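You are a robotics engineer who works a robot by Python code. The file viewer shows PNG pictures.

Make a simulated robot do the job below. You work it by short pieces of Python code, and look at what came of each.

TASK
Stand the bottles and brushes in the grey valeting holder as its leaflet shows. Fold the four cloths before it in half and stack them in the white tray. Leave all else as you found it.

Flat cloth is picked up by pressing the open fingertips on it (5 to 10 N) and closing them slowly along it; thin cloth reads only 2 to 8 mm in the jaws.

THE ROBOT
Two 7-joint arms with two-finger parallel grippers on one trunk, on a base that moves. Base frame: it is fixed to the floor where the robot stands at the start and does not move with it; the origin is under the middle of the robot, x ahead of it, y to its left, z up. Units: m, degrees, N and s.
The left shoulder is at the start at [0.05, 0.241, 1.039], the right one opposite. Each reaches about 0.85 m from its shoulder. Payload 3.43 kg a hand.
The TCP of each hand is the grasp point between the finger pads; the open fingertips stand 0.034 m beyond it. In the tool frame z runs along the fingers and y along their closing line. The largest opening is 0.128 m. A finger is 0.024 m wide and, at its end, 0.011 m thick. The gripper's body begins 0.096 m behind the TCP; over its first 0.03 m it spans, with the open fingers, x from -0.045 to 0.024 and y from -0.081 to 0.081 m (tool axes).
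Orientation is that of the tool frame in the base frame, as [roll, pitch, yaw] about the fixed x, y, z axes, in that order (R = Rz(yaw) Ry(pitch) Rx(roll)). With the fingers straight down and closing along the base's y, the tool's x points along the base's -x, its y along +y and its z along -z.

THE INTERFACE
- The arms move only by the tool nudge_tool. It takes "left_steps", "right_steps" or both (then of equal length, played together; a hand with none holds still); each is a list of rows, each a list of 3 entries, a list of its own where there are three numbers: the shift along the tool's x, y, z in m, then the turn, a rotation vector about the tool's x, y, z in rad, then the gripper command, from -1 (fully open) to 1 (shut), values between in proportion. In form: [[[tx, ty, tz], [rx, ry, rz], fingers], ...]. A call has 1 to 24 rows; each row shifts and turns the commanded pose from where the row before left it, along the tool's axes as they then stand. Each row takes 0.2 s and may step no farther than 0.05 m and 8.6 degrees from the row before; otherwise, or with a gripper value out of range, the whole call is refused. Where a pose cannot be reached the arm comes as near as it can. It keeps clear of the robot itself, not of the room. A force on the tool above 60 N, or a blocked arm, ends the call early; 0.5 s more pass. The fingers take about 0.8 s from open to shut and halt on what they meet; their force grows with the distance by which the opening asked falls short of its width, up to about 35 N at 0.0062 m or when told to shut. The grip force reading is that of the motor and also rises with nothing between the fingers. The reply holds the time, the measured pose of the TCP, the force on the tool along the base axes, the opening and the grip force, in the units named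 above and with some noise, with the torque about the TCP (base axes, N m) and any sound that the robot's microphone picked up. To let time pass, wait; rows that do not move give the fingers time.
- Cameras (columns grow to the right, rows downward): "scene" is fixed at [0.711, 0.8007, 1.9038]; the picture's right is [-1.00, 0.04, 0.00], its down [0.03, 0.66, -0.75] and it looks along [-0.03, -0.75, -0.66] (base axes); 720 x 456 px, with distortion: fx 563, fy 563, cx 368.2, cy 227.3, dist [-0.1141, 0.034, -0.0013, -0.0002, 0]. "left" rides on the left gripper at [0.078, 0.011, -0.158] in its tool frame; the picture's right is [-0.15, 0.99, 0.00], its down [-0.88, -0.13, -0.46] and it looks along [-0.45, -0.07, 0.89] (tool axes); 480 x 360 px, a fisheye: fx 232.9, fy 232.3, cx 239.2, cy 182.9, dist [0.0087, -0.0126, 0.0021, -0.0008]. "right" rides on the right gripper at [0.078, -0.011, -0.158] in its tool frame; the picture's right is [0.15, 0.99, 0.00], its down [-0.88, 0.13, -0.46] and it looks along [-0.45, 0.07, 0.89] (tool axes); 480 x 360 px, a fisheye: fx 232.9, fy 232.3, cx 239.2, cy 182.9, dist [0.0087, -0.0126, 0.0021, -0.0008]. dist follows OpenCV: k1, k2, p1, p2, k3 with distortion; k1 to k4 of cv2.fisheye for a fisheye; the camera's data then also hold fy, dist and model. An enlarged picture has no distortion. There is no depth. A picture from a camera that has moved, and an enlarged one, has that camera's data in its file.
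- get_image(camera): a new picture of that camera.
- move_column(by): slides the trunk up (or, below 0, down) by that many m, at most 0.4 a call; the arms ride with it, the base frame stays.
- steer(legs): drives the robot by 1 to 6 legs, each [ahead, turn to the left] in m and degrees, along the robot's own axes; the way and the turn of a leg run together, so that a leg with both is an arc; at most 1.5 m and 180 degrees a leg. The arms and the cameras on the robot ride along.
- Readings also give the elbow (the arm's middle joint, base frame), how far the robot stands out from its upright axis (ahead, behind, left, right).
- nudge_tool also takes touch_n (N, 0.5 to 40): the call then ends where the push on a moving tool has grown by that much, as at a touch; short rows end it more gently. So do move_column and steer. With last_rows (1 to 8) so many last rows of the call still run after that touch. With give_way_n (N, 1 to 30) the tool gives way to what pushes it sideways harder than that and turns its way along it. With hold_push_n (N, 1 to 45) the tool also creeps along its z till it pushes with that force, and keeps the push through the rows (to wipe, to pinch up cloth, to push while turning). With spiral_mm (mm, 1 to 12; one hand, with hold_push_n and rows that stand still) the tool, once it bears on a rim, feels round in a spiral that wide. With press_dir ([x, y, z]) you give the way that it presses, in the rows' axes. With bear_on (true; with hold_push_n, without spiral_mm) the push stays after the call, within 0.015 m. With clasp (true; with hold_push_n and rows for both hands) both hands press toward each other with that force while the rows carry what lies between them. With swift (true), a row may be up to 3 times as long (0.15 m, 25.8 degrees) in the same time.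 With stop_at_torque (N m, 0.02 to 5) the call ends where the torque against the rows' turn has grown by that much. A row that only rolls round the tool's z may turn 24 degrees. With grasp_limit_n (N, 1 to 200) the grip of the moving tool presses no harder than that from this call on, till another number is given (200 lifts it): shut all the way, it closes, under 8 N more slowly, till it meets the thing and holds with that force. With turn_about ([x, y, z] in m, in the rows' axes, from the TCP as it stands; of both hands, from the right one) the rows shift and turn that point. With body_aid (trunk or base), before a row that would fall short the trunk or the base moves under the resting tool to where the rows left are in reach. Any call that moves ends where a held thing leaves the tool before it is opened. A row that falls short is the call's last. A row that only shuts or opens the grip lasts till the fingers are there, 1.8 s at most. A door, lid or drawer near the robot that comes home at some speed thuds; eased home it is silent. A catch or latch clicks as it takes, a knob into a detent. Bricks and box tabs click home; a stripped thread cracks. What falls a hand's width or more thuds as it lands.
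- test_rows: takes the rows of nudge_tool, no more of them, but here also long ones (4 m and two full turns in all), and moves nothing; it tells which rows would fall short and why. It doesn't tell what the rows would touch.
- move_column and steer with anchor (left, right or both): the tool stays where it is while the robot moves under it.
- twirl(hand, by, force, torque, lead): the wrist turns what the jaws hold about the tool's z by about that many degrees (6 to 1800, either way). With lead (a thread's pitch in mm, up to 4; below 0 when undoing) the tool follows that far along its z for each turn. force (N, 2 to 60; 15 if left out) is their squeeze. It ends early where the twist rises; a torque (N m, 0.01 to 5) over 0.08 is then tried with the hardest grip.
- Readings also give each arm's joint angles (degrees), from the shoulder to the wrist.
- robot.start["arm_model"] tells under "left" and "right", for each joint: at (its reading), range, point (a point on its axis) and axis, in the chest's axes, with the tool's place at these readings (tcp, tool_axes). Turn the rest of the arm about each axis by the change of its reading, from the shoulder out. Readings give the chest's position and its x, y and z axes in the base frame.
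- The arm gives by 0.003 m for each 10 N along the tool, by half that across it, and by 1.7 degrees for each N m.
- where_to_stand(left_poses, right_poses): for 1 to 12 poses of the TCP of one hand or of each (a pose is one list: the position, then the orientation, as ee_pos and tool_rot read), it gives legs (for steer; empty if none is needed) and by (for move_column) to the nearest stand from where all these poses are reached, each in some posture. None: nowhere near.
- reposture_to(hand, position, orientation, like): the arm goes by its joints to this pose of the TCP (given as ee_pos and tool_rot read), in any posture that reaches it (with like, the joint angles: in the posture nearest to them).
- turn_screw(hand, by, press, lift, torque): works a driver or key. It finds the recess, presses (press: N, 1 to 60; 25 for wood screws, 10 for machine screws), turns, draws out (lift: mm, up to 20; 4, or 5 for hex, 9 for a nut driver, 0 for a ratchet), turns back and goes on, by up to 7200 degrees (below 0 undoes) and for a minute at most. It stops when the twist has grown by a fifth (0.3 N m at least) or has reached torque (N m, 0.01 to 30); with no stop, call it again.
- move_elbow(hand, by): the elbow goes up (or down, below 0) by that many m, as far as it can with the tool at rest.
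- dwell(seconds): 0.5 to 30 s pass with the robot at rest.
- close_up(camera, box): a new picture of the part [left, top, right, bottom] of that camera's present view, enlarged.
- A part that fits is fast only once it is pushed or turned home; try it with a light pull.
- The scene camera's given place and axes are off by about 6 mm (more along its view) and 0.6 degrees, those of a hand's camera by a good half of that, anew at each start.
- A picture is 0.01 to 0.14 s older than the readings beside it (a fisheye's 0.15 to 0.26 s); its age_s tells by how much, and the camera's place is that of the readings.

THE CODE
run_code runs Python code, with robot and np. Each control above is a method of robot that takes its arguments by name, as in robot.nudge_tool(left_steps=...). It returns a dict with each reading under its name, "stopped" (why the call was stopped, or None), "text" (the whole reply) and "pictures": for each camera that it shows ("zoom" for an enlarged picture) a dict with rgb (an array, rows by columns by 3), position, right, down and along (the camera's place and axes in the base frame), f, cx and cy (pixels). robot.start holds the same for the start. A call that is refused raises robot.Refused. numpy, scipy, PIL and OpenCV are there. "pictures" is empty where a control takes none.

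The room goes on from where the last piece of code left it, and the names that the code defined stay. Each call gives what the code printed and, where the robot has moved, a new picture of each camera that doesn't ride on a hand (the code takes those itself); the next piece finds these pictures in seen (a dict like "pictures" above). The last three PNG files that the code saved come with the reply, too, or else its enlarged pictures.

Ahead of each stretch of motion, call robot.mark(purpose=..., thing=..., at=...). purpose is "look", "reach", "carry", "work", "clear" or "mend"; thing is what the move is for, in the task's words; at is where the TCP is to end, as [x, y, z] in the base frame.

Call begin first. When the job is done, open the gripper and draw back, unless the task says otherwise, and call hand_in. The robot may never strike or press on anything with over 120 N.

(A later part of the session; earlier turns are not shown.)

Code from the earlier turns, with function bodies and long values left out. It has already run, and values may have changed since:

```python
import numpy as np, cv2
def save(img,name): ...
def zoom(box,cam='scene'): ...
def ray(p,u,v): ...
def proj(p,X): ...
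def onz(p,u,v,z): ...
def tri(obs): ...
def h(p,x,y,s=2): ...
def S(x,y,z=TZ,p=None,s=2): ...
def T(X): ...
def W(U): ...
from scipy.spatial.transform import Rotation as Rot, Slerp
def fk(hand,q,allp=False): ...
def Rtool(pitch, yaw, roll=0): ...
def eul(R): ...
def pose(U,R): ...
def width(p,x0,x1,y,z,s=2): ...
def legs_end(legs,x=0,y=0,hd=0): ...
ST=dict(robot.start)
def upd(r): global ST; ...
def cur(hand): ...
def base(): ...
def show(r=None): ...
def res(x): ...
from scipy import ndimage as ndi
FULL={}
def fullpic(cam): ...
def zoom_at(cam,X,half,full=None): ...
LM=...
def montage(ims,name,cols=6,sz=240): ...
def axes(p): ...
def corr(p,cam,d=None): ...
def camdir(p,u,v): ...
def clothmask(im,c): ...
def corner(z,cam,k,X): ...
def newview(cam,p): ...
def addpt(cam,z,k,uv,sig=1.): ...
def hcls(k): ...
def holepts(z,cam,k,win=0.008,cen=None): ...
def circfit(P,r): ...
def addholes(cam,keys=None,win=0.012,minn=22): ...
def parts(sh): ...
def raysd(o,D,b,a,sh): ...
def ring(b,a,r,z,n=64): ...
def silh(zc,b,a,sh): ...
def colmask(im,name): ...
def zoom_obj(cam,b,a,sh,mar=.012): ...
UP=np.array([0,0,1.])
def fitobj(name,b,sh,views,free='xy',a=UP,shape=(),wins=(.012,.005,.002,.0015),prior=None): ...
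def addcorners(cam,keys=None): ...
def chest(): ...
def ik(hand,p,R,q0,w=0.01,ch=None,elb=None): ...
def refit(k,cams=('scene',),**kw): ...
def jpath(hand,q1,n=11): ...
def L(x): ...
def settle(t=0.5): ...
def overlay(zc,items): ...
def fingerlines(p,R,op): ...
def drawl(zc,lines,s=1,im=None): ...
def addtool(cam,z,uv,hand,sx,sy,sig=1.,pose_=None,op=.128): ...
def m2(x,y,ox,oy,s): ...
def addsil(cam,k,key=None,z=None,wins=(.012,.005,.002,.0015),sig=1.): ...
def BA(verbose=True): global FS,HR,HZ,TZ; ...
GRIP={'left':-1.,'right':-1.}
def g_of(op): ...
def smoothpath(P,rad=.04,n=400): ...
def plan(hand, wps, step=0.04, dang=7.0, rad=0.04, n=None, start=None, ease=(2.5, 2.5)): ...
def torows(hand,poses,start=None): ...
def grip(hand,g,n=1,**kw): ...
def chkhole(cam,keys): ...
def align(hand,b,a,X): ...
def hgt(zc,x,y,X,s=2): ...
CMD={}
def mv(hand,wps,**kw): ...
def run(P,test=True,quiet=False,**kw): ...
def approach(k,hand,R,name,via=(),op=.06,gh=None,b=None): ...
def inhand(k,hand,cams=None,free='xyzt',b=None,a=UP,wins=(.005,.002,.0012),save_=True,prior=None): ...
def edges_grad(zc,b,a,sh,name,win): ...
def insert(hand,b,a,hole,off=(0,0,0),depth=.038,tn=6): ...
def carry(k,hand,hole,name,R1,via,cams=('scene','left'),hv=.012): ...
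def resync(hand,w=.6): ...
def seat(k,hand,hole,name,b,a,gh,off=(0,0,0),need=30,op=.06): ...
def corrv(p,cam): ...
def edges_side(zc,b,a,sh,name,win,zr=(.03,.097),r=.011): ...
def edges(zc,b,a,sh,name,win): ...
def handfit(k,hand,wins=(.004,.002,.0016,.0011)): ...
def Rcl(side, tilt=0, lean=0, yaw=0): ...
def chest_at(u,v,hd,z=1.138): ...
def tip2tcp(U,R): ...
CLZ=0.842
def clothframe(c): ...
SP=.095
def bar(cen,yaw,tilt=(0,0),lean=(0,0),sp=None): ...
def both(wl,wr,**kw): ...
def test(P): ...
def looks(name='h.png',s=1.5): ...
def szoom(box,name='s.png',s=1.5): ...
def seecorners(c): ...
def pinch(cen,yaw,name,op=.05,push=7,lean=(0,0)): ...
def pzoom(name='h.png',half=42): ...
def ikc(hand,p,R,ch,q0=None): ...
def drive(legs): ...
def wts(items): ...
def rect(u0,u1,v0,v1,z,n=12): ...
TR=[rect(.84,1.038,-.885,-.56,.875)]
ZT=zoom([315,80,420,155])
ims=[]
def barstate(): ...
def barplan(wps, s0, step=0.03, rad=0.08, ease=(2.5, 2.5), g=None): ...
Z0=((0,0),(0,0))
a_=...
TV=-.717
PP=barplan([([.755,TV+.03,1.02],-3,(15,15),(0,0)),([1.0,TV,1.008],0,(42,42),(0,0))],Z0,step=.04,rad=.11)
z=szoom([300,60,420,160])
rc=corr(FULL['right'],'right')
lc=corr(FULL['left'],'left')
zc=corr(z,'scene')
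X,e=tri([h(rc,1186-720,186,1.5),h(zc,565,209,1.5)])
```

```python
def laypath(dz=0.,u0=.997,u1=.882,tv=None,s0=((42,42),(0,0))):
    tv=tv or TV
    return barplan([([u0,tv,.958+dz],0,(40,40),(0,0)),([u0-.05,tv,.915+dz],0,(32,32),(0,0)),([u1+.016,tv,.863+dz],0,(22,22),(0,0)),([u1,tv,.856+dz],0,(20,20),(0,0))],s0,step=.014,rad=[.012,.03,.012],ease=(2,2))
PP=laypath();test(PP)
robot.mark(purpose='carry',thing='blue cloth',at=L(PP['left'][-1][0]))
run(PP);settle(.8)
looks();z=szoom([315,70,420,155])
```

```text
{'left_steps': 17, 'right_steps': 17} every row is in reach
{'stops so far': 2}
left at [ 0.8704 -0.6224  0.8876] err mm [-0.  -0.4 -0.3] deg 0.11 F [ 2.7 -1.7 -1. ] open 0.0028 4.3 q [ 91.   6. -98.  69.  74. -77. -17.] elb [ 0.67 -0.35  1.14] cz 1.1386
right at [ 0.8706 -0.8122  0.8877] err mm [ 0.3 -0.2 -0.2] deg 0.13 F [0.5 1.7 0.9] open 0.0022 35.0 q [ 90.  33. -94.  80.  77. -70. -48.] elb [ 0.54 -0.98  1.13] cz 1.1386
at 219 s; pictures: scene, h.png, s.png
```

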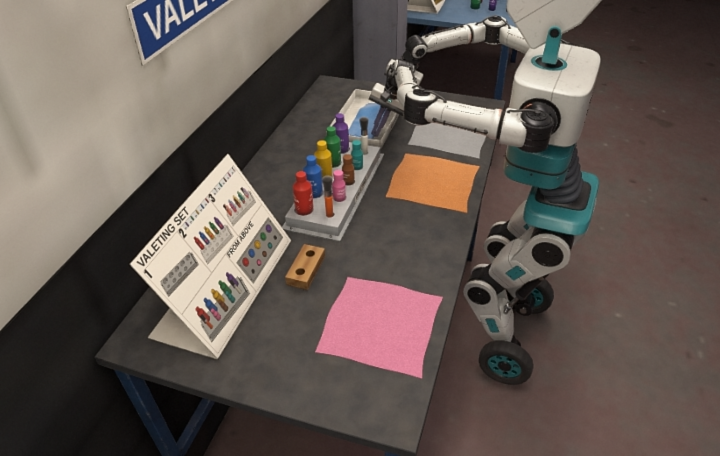

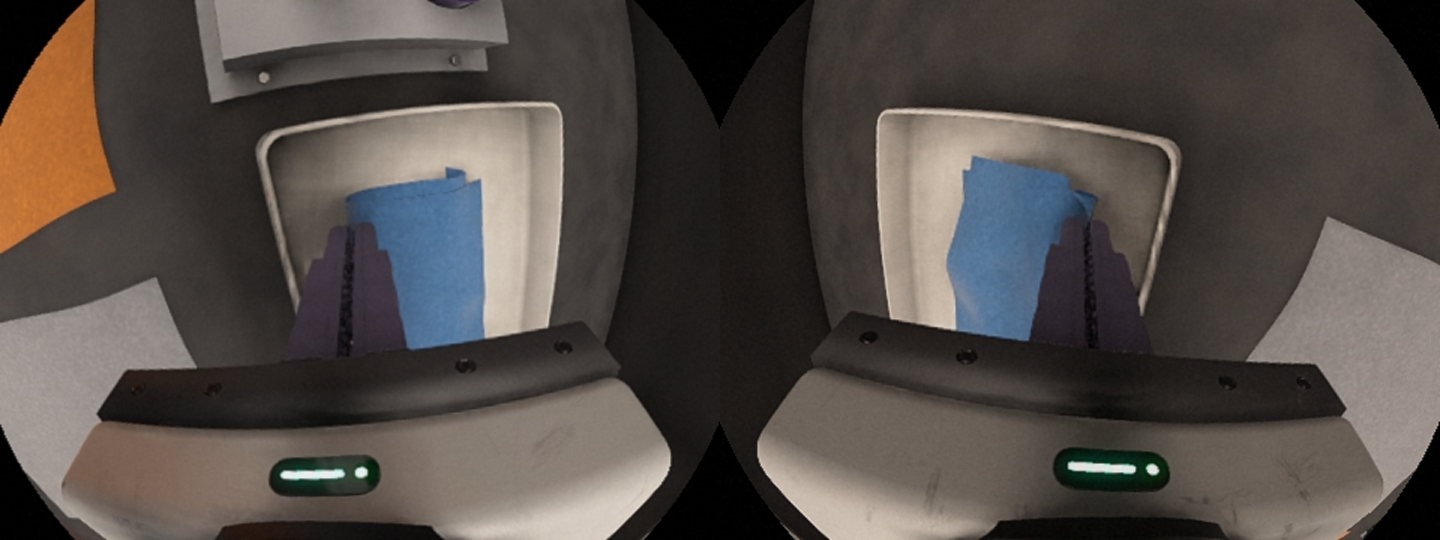

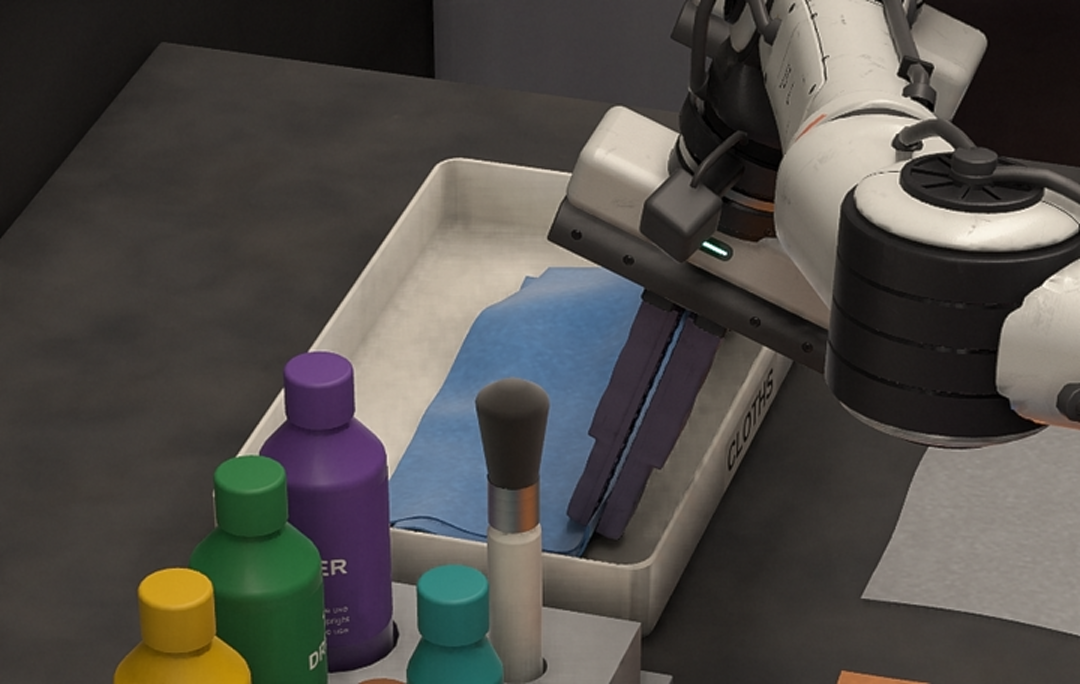

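```python
def tzoom(name='h.png',half=62,off=[.03,0]):
    ims=[];zs={}
    for hd,s in(('left',1),('right',-1)):
        fullpic(hd);z=zoom_at(hd,W([.93,TV+s*.105,.85]),half,corr(FULL[hd],hd));zs[hd]=corr(z,hd);ims.append(cv2.resize(z['rgb'],None,fx=1.5,fy=1.5,interpolation=cv2.INTER_CUBIC))
    save(np.concatenate(ims,1),name);return zs
zs=tzoom()
```

```text
at 219 s; pictures: h.png
```

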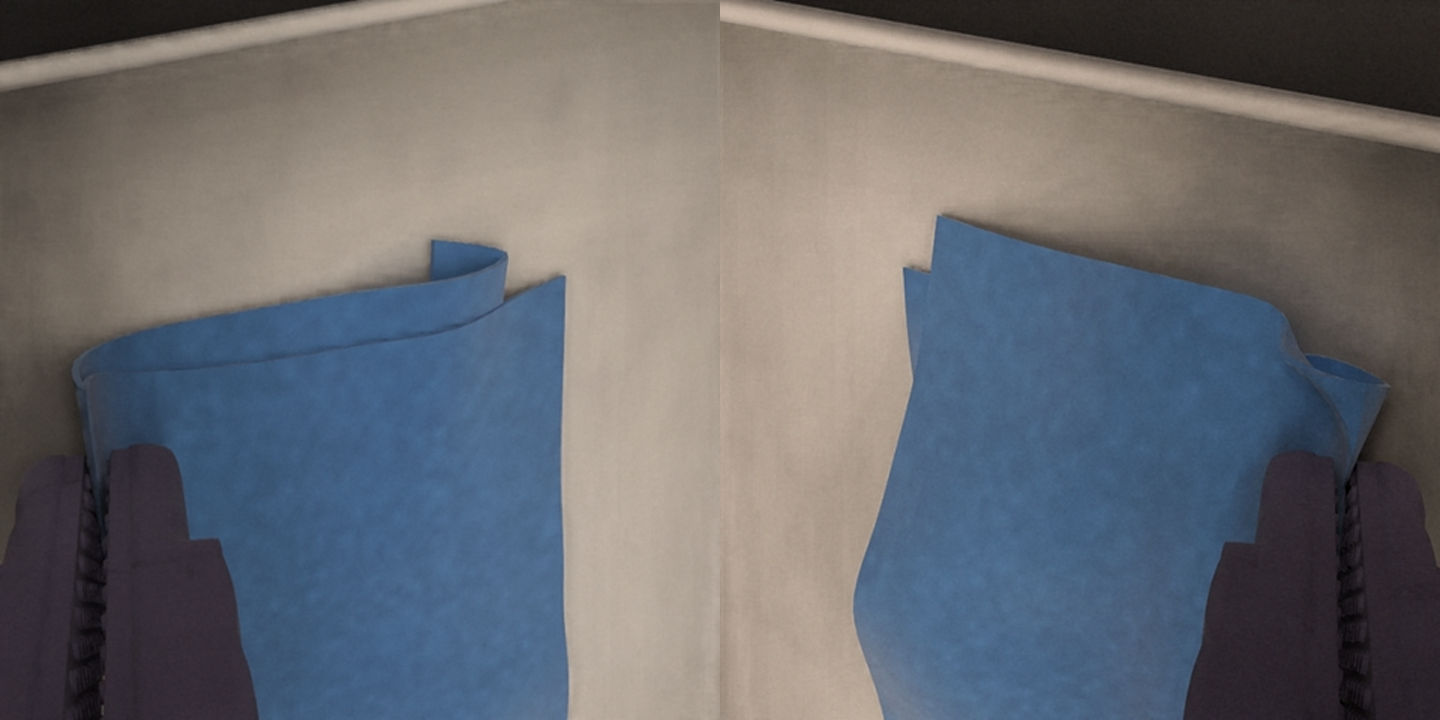

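```python
for nm,hd,x,y,zz in[('tuck corner','left',433,240,.846),('loop','left',508,258,.851),('top L','left',566,275,.852),('fold L','left',76,375,.856),('top R','right',938-720,215,.85),('bot R','right',903-720,267,.846),('bulge','right',853-720,610,.85),('fold R','right',1388-720,385,.86)]:
    print(nm,T(S(x,y,zz,zs[hd],1.5)).round(3))
```

```text
tuck corner [ 0.956 -0.589  0.846]
loop [ 0.969 -0.595  0.851]
top L [ 0.981 -0.6    0.852]
fold L [ 0.88  -0.596  0.856]
top R [ 0.968 -0.848  0.85 ]
bot R [ 0.979 -0.836  0.846]
bulge [ 0.991 -0.759  0.85 ]
fold R [ 0.875 -0.839  0.86 ]
at 219 s; pictures: none, as the robot has not moved
```

```python
for hd in CMD: resync(hd,.3)
robot.mark(purpose='mend',thing='blue cloth',at=L(bar([.892,TV,.856],0,(20,20))['left'][0]))
PP=barplan([([.95,TV,.975],0,(34,34),(0,0)),([1.0,TV,1.012],0,(42,42),(0,0)),([1.058,TV,1.008],0,(50,50),(0,0)),([1.058,TV,.972],0,(50,50),(0,0))],((20,20),(0,0)),step=.025,rad=[.04,.025,.015]);test(PP)
run(PP);settle(.6)
looks();z=szoom([300,60,420,160])
```

```text
{'left_steps': 14, 'right_steps': 14} every row is in reach
{'stops so far': 2}
left at [ 1.0324 -0.6221  0.9931] err mm [ 0.5 -0.1 -0.8] deg 0.30 F [ 0.1 -0.9  0.6] open 0.0028 4.2 q [  95.   -2. -101.   46.   56.  -61.  -21.] elb [ 0.66 -0.39  1.16] cz 1.1389
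right at [ 1.0322 -0.8122  0.9928] err mm [ 0.2 -0.2 -1.1] deg 0.30 F [-2.1  0.7  0.9] open 0.0022 35.0 q [ 91.  22. -91.  57.  63. -47. -51.] elb [ 0.58 -0.93  1.14] cz 1.1389
at 223 s; pictures: scene, h.png, s.png
```

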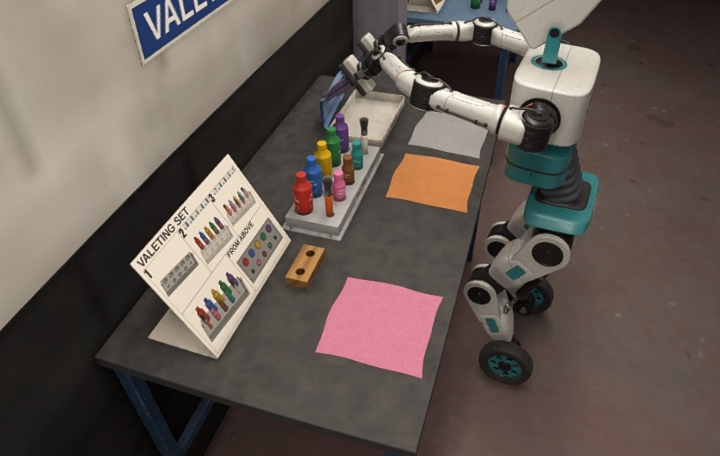

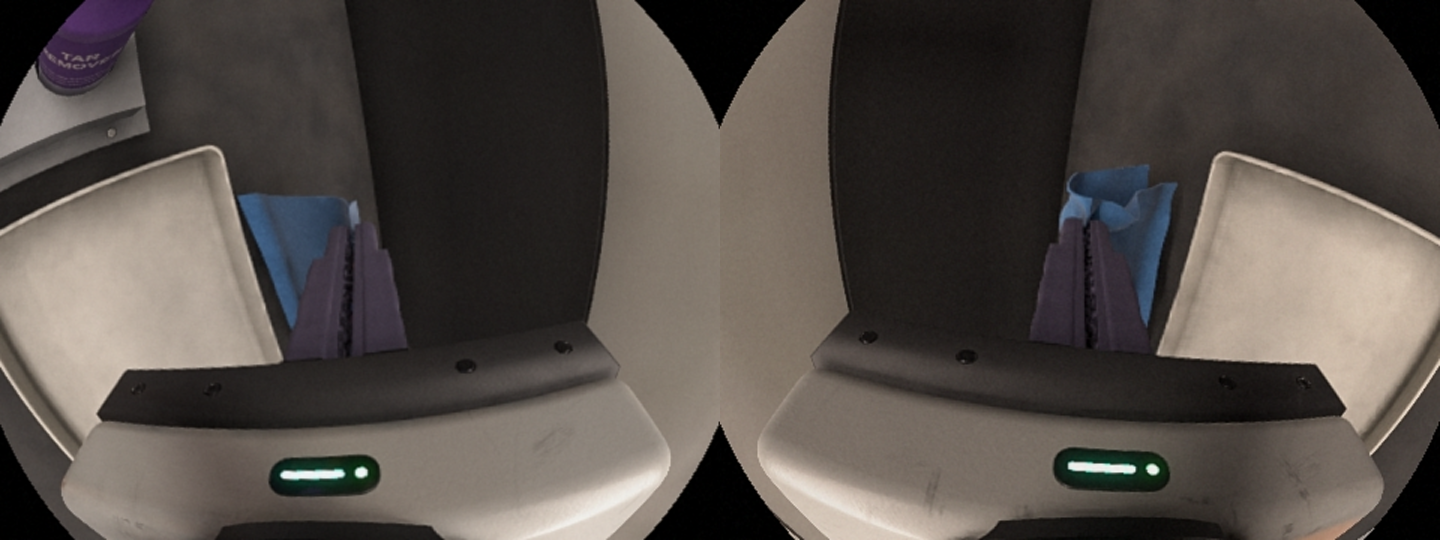

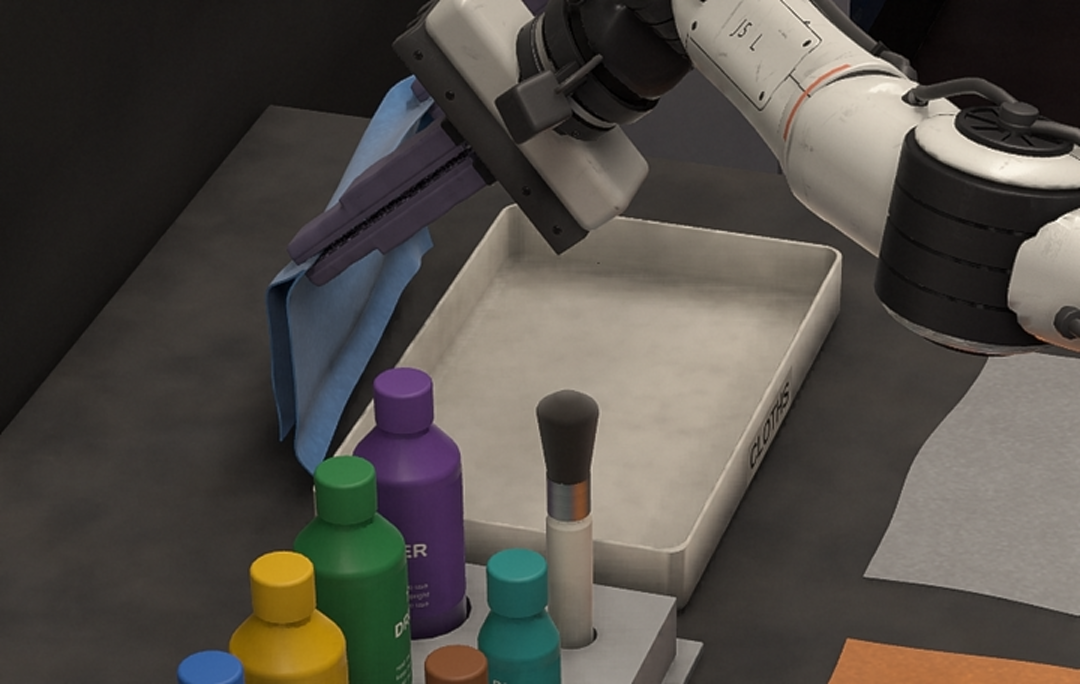

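```python
def laypath(dz=0.,u1=.888,s0=((50,50),(0,0))):
    return barplan([([1.0,TV,.945],0,(42,42),(0,0)),([.935,TV,.893+dz*.5],0,(31,31),(0,0)),([u1+.014,TV,.862+dz],0,(23,23),(0,0)),([u1,TV,.856+dz],0,(22,22),(0,0))],s0,step=.016,rad=[.03,.03,.01],ease=(2,2))
for hd in CMD: resync(hd,.3)
PP=laypath();robot.mark(purpose='carry',thing='blue cloth',at=L(PP['left'][-1][0]))
run(PP);settle(.8)
zs=tzoom();z=szoom([315,70,420,155])
```

```text
{'stops so far': 2}
left at [ 0.8749 -0.6226  0.8874] err mm [-0.4 -0.6 -0.1] deg 0.23 F [ 2.2 -0.  -0.4] open 0.0028 4.1 q [ 91.   6. -97.  70.  72. -77. -16.] elb [ 0.67 -0.35  1.14] cz 1.1369
right at [ 0.8743 -0.8123  0.8875] err mm [-1.  -0.3 -0. ] deg 0.20 F [ 0.9  2.8 -0.4] open 0.0022 35.1 q [ 89.  33. -94.  81.  75. -69. -47.] elb [ 0.54 -0.99  1.13] cz 1.1369
at 228 s; pictures: scene, h.png, s.png
```

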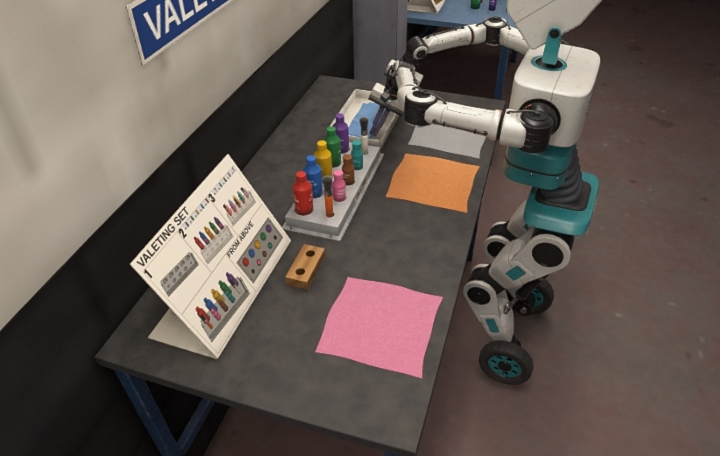

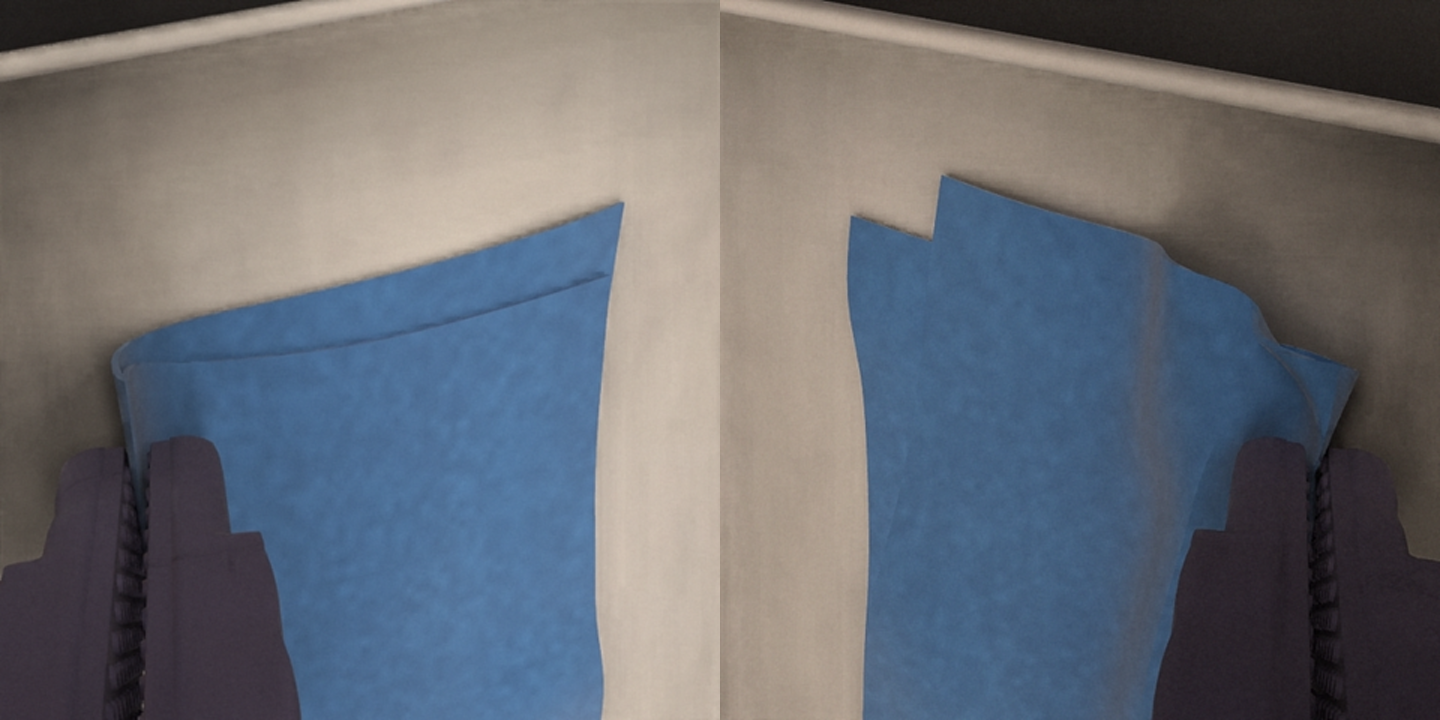

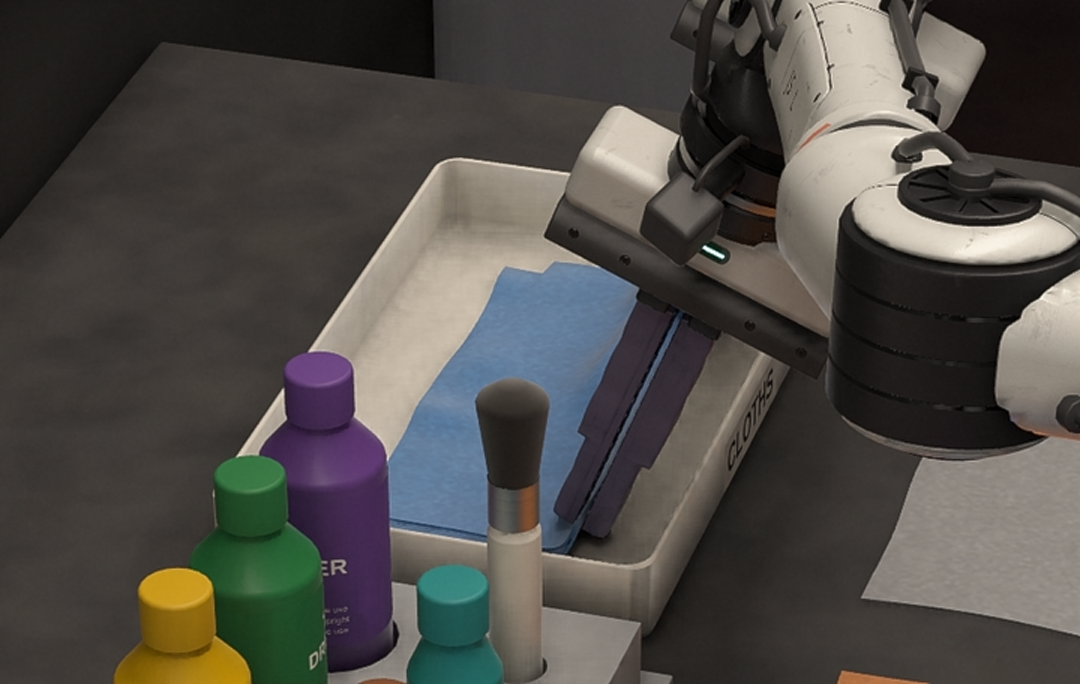

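```python
def release(name,op=.022,rise=.085):
    tg={hd:CMD[hd][0]-CMD[hd][1][:,2]*rise for hd in CMD}
    robot.mark(purpose='clear',thing=name,at=L(tg['left']))
    rows=[[[0,0,0],[0,0,0],g_of(op)]]
    r=upd(robot.nudge_tool(left_steps=rows,right_steps=rows));print(ST['left_opening'],ST['right_opening'],r['stopped'])
    for hd in CMD: GRIP[hd]=g_of(op);resync(hd,.3)
    run(both([(tg['left'],None,None)],[(tg['right'],None,None)],step=.02,ease=(3,2)));settle(.8)
release('blue cloth')
zs=tzoom();z=szoom([315,70,420,155])
```

```text
0.0218 0.0224 None
{'stops so far': 2}
left at [ 0.843  -0.6224  0.966 ] err mm [-0.   0.1 -0.2] deg 0.14 F [ 2.3 -0.4 -1.9] open 0.0218 0.1 q [ 99.   9. -93.  78.  78. -85. -12.] elb [ 0.67 -0.34  1.18] cz 1.136
right at [ 0.8424 -0.8121  0.9662] err mm [-0.1  0.2 -0.2] deg 0.19 F [ 0.5  0.8 -0.6] open 0.0224 0.1 q [ 97.  38. -91.  90.  80. -78. -44.] elb [ 0.53 -1.01  1.17] cz 1.136
at 236 s; pictures: scene, h.png, s.png
```

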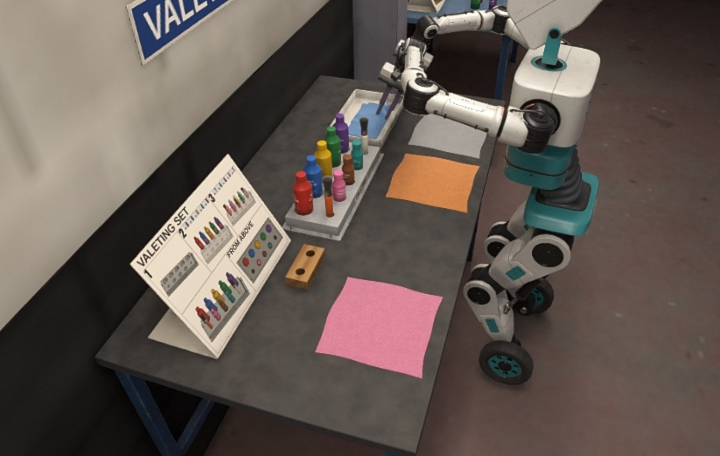

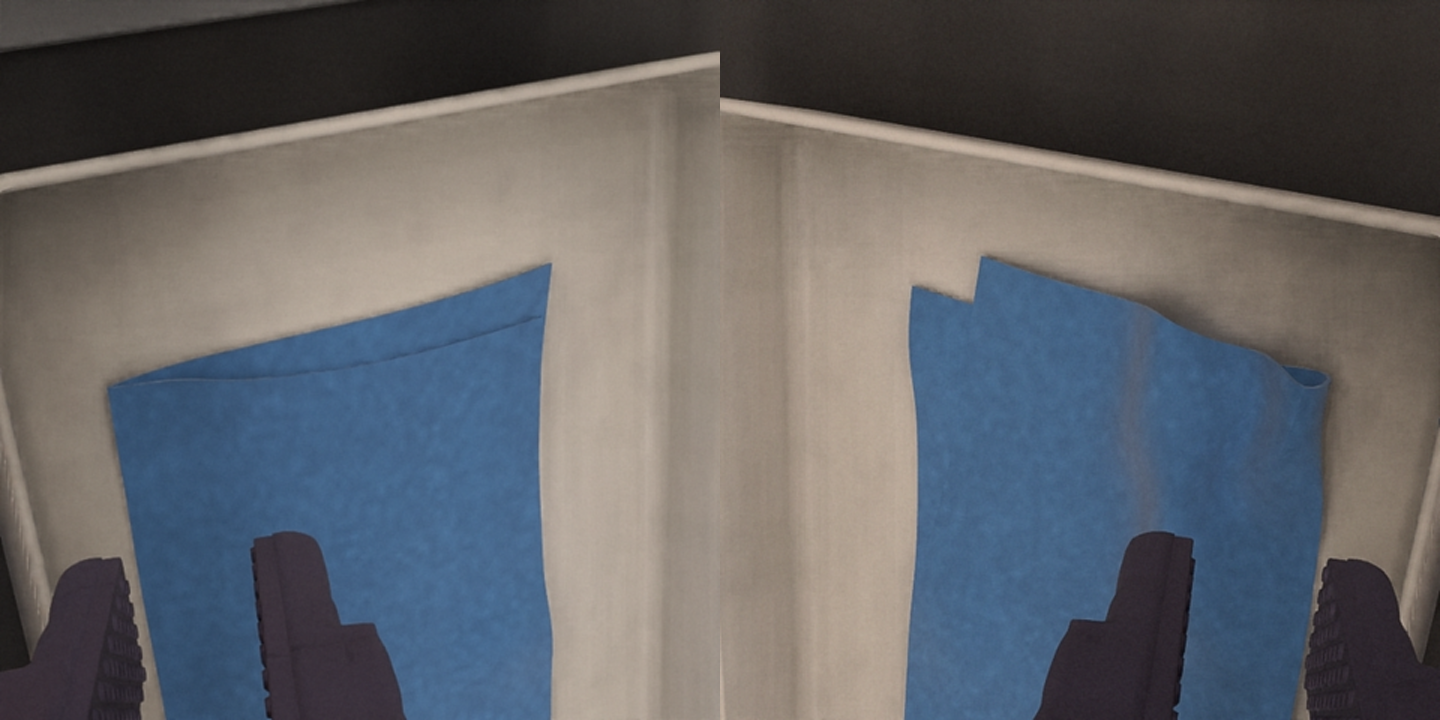

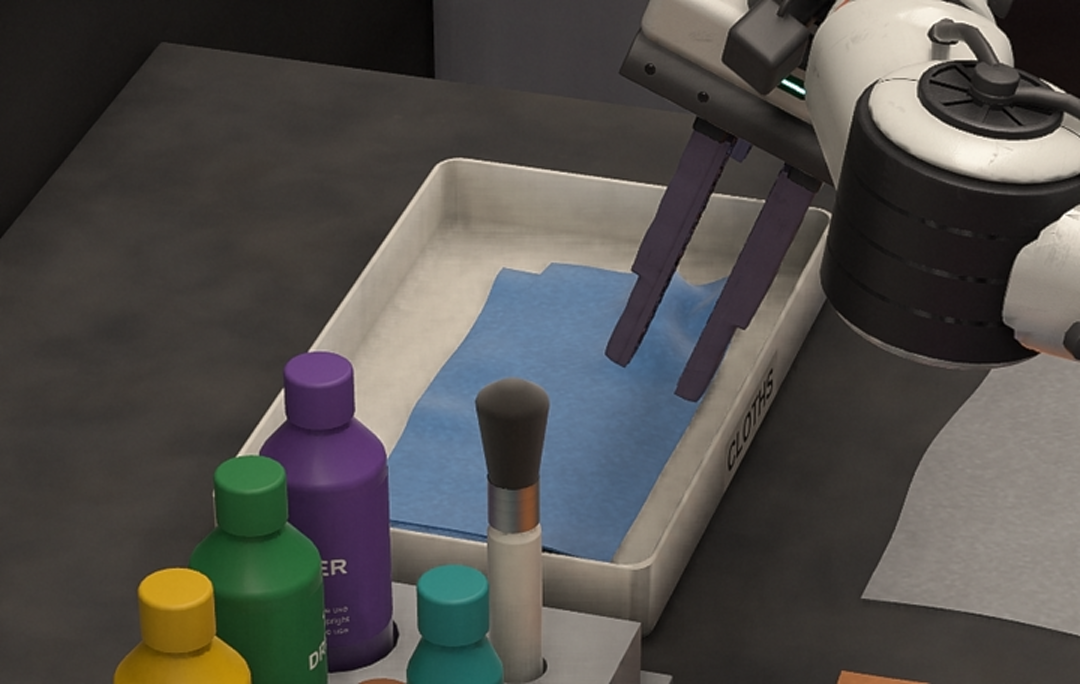

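```python
for nm,hd,x,y,zz in[('fold L','left',108,387,.847),('top L','left',541,317,.847),('bot L','left',552,263,.845),('fold R','right',1328-720,378,.85),('top R','right',983-720,257,.847),('bot R','right',912-720,286,.845),('w1','right',1140-720,307,.853),('w2','right',1270-720,355,.856)]:
    print(nm,T(S(x,y,zz,zs[hd],1.5)).round(3))
# refine the grey cloth's corners from the scene camera where visible
LM['gfr']=W([.745,-.862,CLZ])
fullpic('scene');fullpic('right');fullpic('left')
for cam in('scene','right','left'):
    for k in('gnl','gnr','gfl','gfr'):
        fc=corr(FULL[cam],cam);z=zoom_at(cam,LM[k],22,fc);uv=corner(z,cam,k,LM[k]) if z else None
        if uv is not None: print(cam,k,T(onz(corr(z,cam),*uv,CLZ)),T(LM[k]))
looks()
```

```text
fold L [ 0.871 -0.597  0.847]
top L [ 0.994 -0.604  0.847]
bot L [ 0.999 -0.591  0.845]
fold R [ 0.872 -0.841  0.85 ]
top R [ 0.97  -0.851  0.847]
bot R [ 0.993 -0.84   0.845]
w1 [ 0.921 -0.848  0.853]
w2 [ 0.885 -0.844  0.856]
scene gnl [ 0.5071 -0.5963  0.842 ] [ 0.5072 -0.5971  0.8419]
scene gfl [ 0.7582 -0.6118  0.842 ] [ 0.758  -0.6123  0.8419]
right gfr [ 0.7449 -0.8622  0.842 ] [ 0.745 -0.862  0.842]
at 236 s; pictures: h.png
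```

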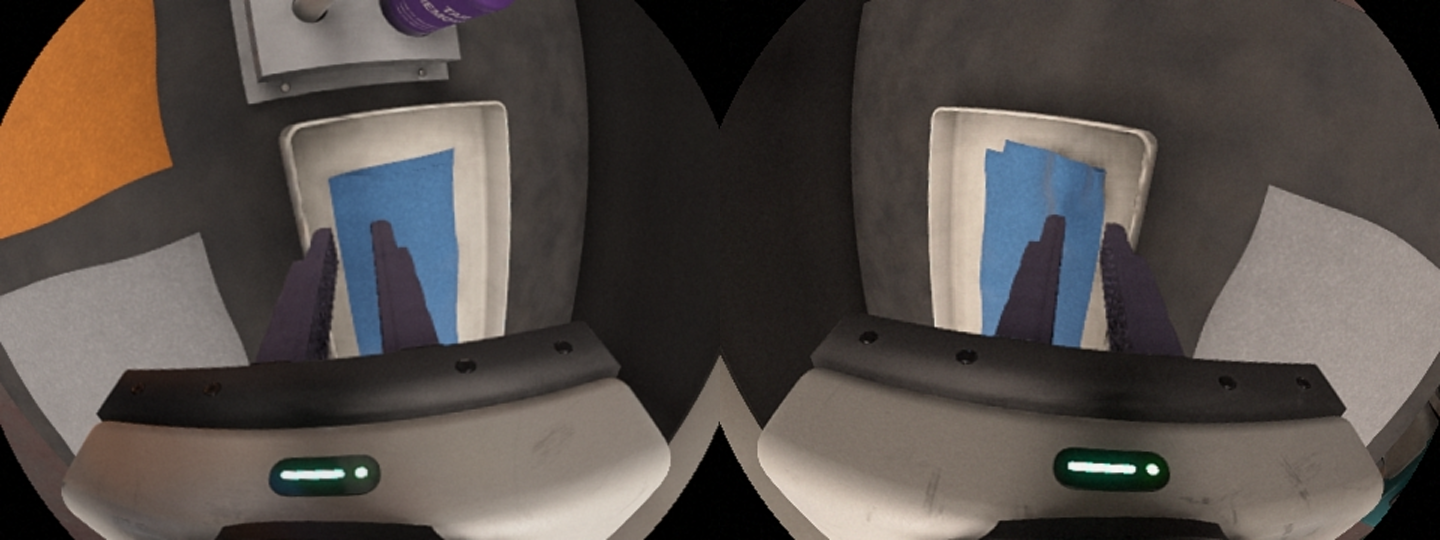

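```python
SP=.1;OP=.04
def hover(c,name,s0,via=()):
    cen,yaw,_,_=clothframe(c);print(cen,yaw)
    PP=barplan(list(via)+[(cen+[0,0,.075],yaw,(0,0),(0,0)),(cen+[0,0,.028],yaw,(0,0),(0,0))],s0,step=.045,rad=.045,g=g_of(OP))
    robot.mark(purpose='reach',thing=name,at=L(bar(cen,yaw)['left'][0]));run(PP);settle()
    for hd in CMD: resync(hd,.3)
    return cen,yaw
def outline(c,cen,yaw):
    # per hand: near edge, far edge and side edge in the cloth's frame, from that hand's camera
    cy,sy=np.cos(np.radians(yaw)),np.sin(np.radians(yaw));E=np.array([[cy,sy],[-sy,cy]]);res={}
    for hd,s in(('left',1),('right',-1)):
        fc=corr(fullpic(hd),hd);out=[]
        for q,dirn in[([-.125,s*.1],[-1,0]),([.125,s*.1],[1,0]),([0,s*.125],[0,s]),([-.025,s*.125],[0,s]),([.025,s*.125],[0,s])]:
            X=W([*(cen[:2]+np.array(q)@E),CLZ]);z=zoom_at(hd,X,22,fc);zc=corr(z,hd);m=clothmask(z['rgb'],c).astype(np.float32)
            ts=np.arange(-.014,.014,.0002);Pp=np.array([W([*(cen[:2]+(np.array(q)+t*np.array(dirn))@E),CLZ]) for t in ts]);uv=proj(zc,Pp)
            f=cv2.GaussianBlur(z['rgb'].astype(np.float32),(0,0),1);col=np.stack([ndi.map_coordinates(f[...,k],[uv[:,1],uv[:,0]],order=1,mode='nearest') for k in range(3)],1)
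            g=-ndi.gaussian_filter1d(col.max(1),2,order=1);out.append(ts[np.argmax(g)]*sum(dirn)+np.dot(q,np.abs(dirn)))
        res[hd]=np.array([(out[0]+out[1])/2,np.mean(out[2:])-s*.025]);print(hd,np.round(out,4),'-> pinch at',res[hd].round(4))
        res[hd]=np.r_[cen[:2]+res[hd]@E,CLZ]
    return res
cg,yg=hover('g','grey cloth',((22,22),(0,0)))
tips=outline('g',cg,yg);looks()
```

```text
[ 0.6262 -0.7291  0.842 ] -3.296580861726819
{'stops so far': 2}
left at [ 0.6313 -0.6293  0.9037] err mm [-0.6  0.1 -0.3] deg 0.27 F [ 2.  -0.   0.7] open 0.0398 0.0 q [ 91.   9. -91. 103.  91. -90.   8.] elb [ 0.67 -0.33  1.14] cz 1.1377
right at [ 0.6207 -0.829   0.904 ] err mm [0.3 0.  0. ] deg 0.32 F [-0.4 -0.   2.1] open 0.0402 0.2 q [ 94.  58. -94. 123.  91. -88. -29.] elb [ 0.44 -1.07  1.15] cz 1.1377
left [-0.1204  0.1274  0.1224  0.1232  0.1208] -> pinch at [0.0035 0.0971]
right [-0.123   0.1248 -0.1322 -0.13   -0.1326] -> pinch at [ 0.0009 -0.1066]
at 238 s; pictures: scene, h.png
```

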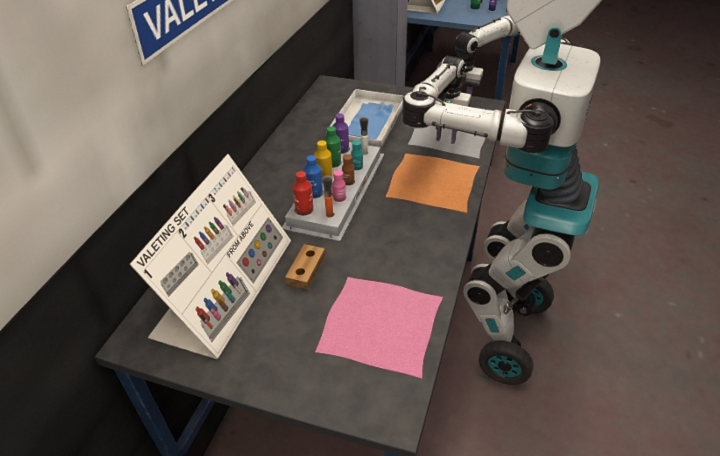

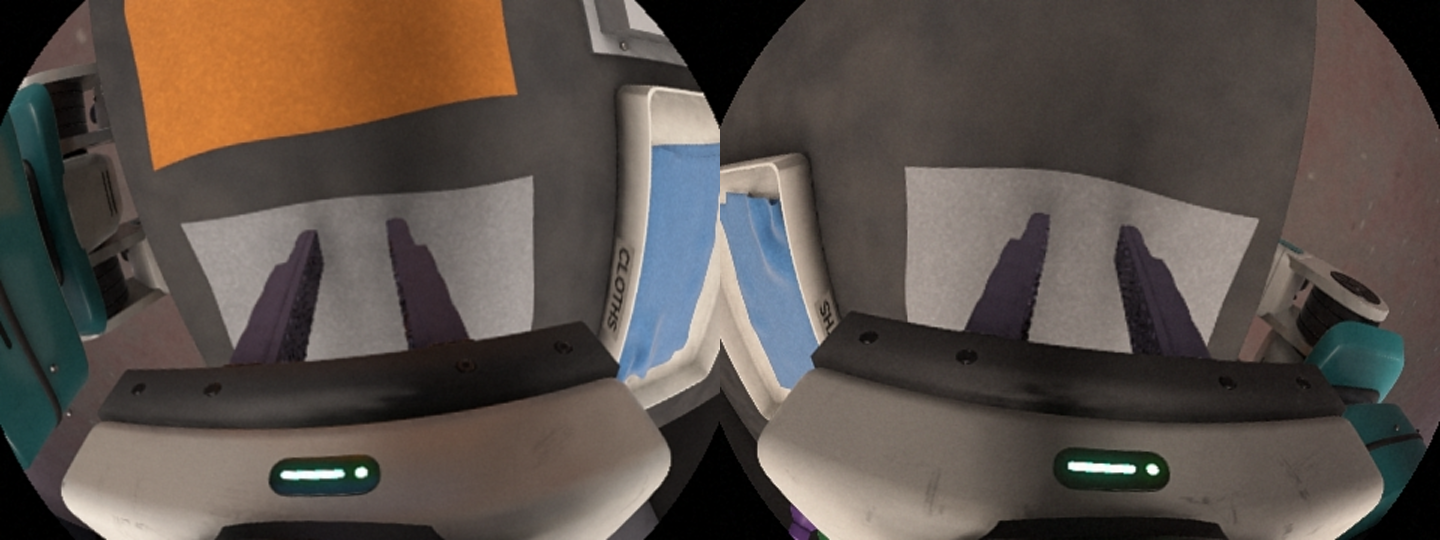

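```python
def pinch(cen,yaw,tips,name,push=7):
    B=bar(np.array(cen)+UP*.0003,yaw)
    for hd,du in(('left',.0007),('right',-.001)):
        t=T(B[hd][0]);t[:2]=(t[:2]+tips[hd][:2])/2+[du,0];B[hd]=(W(t),B[hd][1])
    robot.mark(purpose='reach',thing=name,at=L(B['left'][0]))
    run(both([(B['left'][0],B['left'][1],None)],[(B['right'][0],B['right'][1],None)],step=.012,ease=(1.5,3)))
    robot.mark(purpose='work',thing=name,at=L(B['left'][0]))
    gs=[g_of(OP)]*3+[g_of(x) for x in np.arange(OP-.004,.0125,-.004)]+[1.,1.,1.]
    rows=[[[0,0,0],[0,0,0],g] for g in gs]
    r=upd(robot.nudge_tool(left_steps=rows,right_steps=rows,hold_push_n=push))
    print({k:v for k,v in r.items() if k not in robot.start and k!='pictures' and 'joints allow' not in k},r['stopped']);settle()
    for hd in('left','right'):
        GRIP[hd]=1.;resync(hd,.3);print(hd,T(cur(hd)[0]),'F',T(ST[hd+'_contact_force']).round(1),'open',ST[hd+'_opening'],ST[hd+'_gripper_force'])
pinch(cg,yg,tips,'grey cloth');pzoom(half=60)
```

```text
{'stops so far': 2}
left at [ 0.6344 -0.6311  0.877 ] err mm [ 0.  -0.3  0.7] deg 0.27 F [1. 1. 0.] open 0.0398 0.0 q [ 88.   9. -93. 102.  88. -87.   8.] elb [ 0.67 -0.33  1.13] cz 1.1387
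right at [ 0.62   -0.8327  0.8759] err mm [ 0.3 -0.4 -0.4] deg 0.32 F [0.1 0.9 3.7] open 0.0402 0.1 q [ 91.  58. -97. 123.  87. -85. -29.] elb [ 0.44 -1.07  1.14] cz 1.1387
{'left_mean force': [2.23, 0.51, 6.63], 'right_mean force': [-1.13, 1.08, 6.37], 'stops so far': 2} None
left [ 0.6348 -0.6319  0.876 ] F [2.8 0.8 7.8] open 0.0024 35.0
right [ 0.6195 -0.8315  0.8757] F [-1.   1.4  7.1] open 0.0024 35.2
at 243 s; pictures: scene, h.png
```

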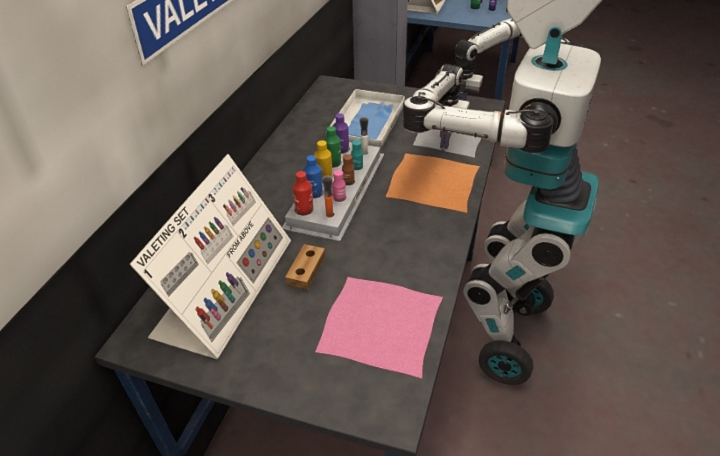

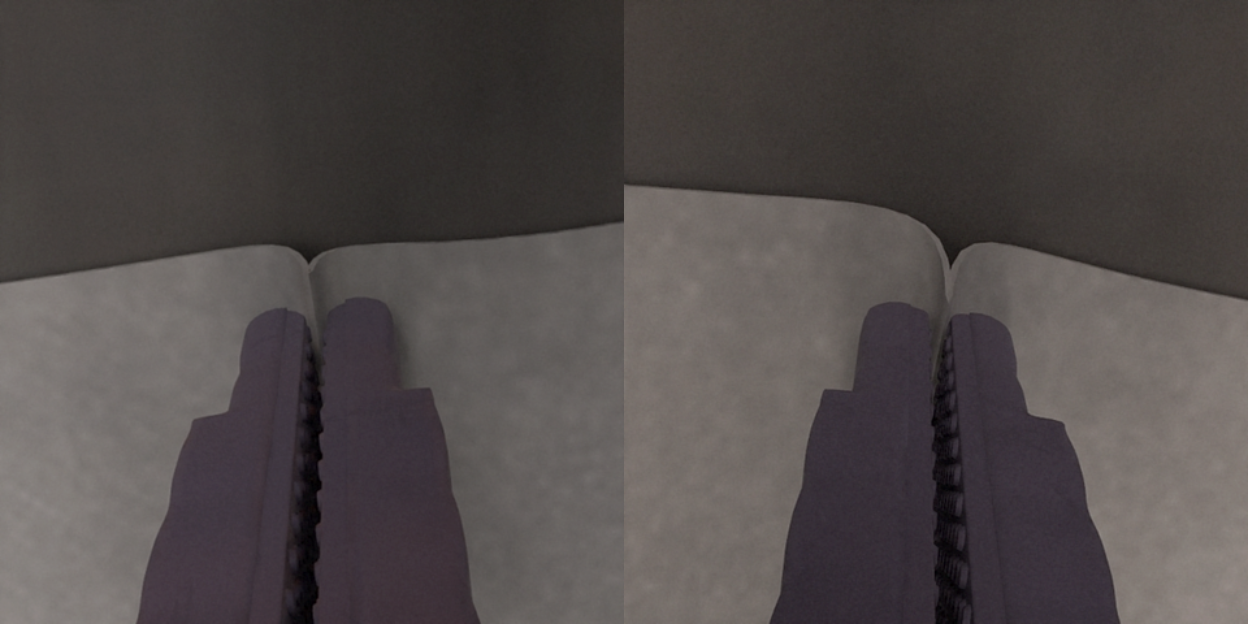

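```python
def totray(name,via=None,s0=Z0):
    c0,y0,sp0=barstate()
    w=via if via is not None else [([c0[0],c0[1],1.025],y0,(0,0),(0,0))]
    PP=barplan(w+[([1.06,TV,1.018],0,(50,50),(0,0)),([1.058,TV,.972],0,(50,50),(0,0))],s0,step=.034,rad=[.045]+[.1]*(len(w)-1)+[.03],ease=(3,3))
    robot.mark(purpose='carry',thing=name,at=L(bar([.888,TV,.86],0,(22,22))['left'][0]))
    run(PP);settle(.6)
    for hd in CMD: resync(hd,.3)
totray('grey cloth');looks();z=szoom([300,60,420,160])
```

```text
{'stops so far': 2}
left at [ 1.0312 -0.6166  0.9888] err mm [-0.8  0.4 -5.1] deg 0.33 F [ 0.5 -0.9  1.7] open 0.0024 34.6 q [  95.    0. -101.   49.   55.  -61.  -21.] elb [ 0.66 -0.38  1.16] cz 1.1377
right at [ 1.0322 -0.8182  0.9909] err mm [ 0.3 -1.2 -3. ] deg 0.10 F [-0.5  1.1 -0.5] open 0.0024 34.8 q [ 90.  22. -90.  57.  62. -48. -52.] elb [ 0.57 -0.94  1.14] cz 1.1377
at 250 s; pictures: scene, h.png, s.png
```

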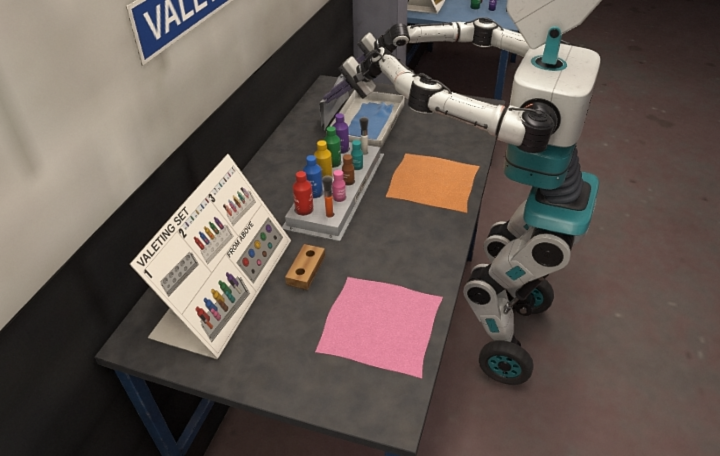

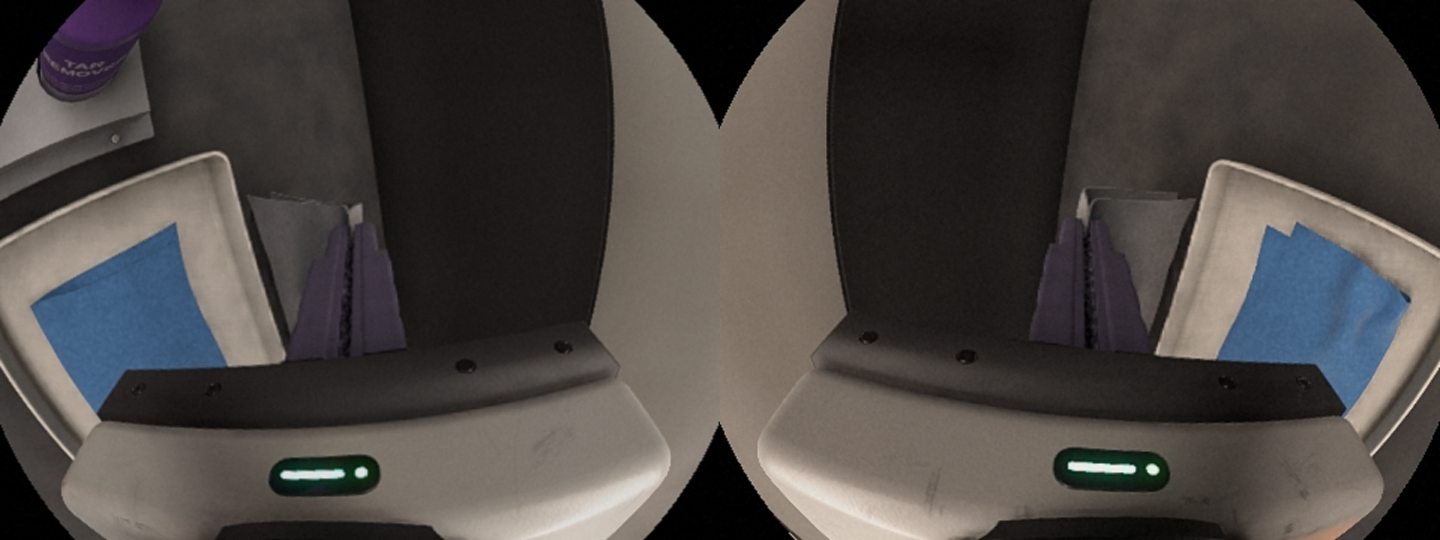

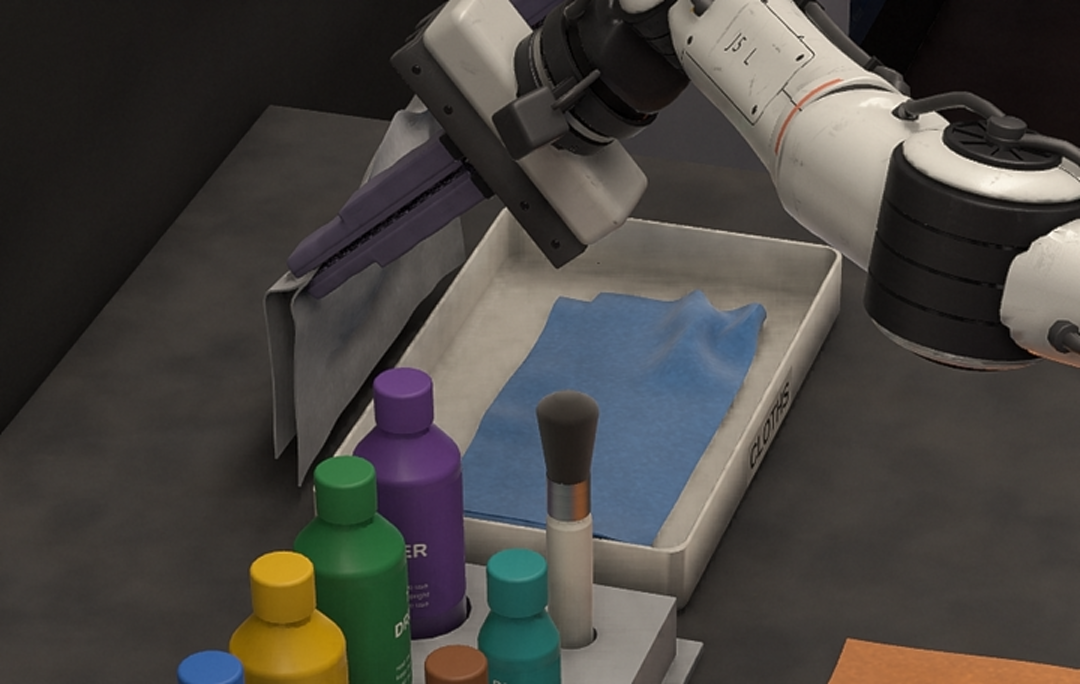

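```python
PP=laypath(dz=.006);robot.mark(purpose='carry',thing='grey cloth',at=L(PP['left'][-1][0]))
run(PP);settle(.6)
zs=tzoom();z=szoom([315,70,420,155])
```

```text
{'stops so far': 2}
left at [ 0.8763 -0.6169  0.8926] err mm [ 1.1  0.1 -0.9] deg 0.46 F [ 1.1 -0.2 -0.4] open 0.0022 34.7 q [ 92.   8. -97.  71.  72. -77. -15.] elb [ 0.67 -0.34  1.14] cz 1.137
right at [ 0.8758 -0.8174  0.8926] err mm [ 0.6 -0.4 -0.9] deg 0.09 F [-1.   1.8  0.4] open 0.0024 35.4 q [ 89.  34. -94.  80.  76. -69. -48.] elb [ 0.54 -0.99  1.13] cz 1.137
at 254 s; pictures: scene, h.png, s.png
```

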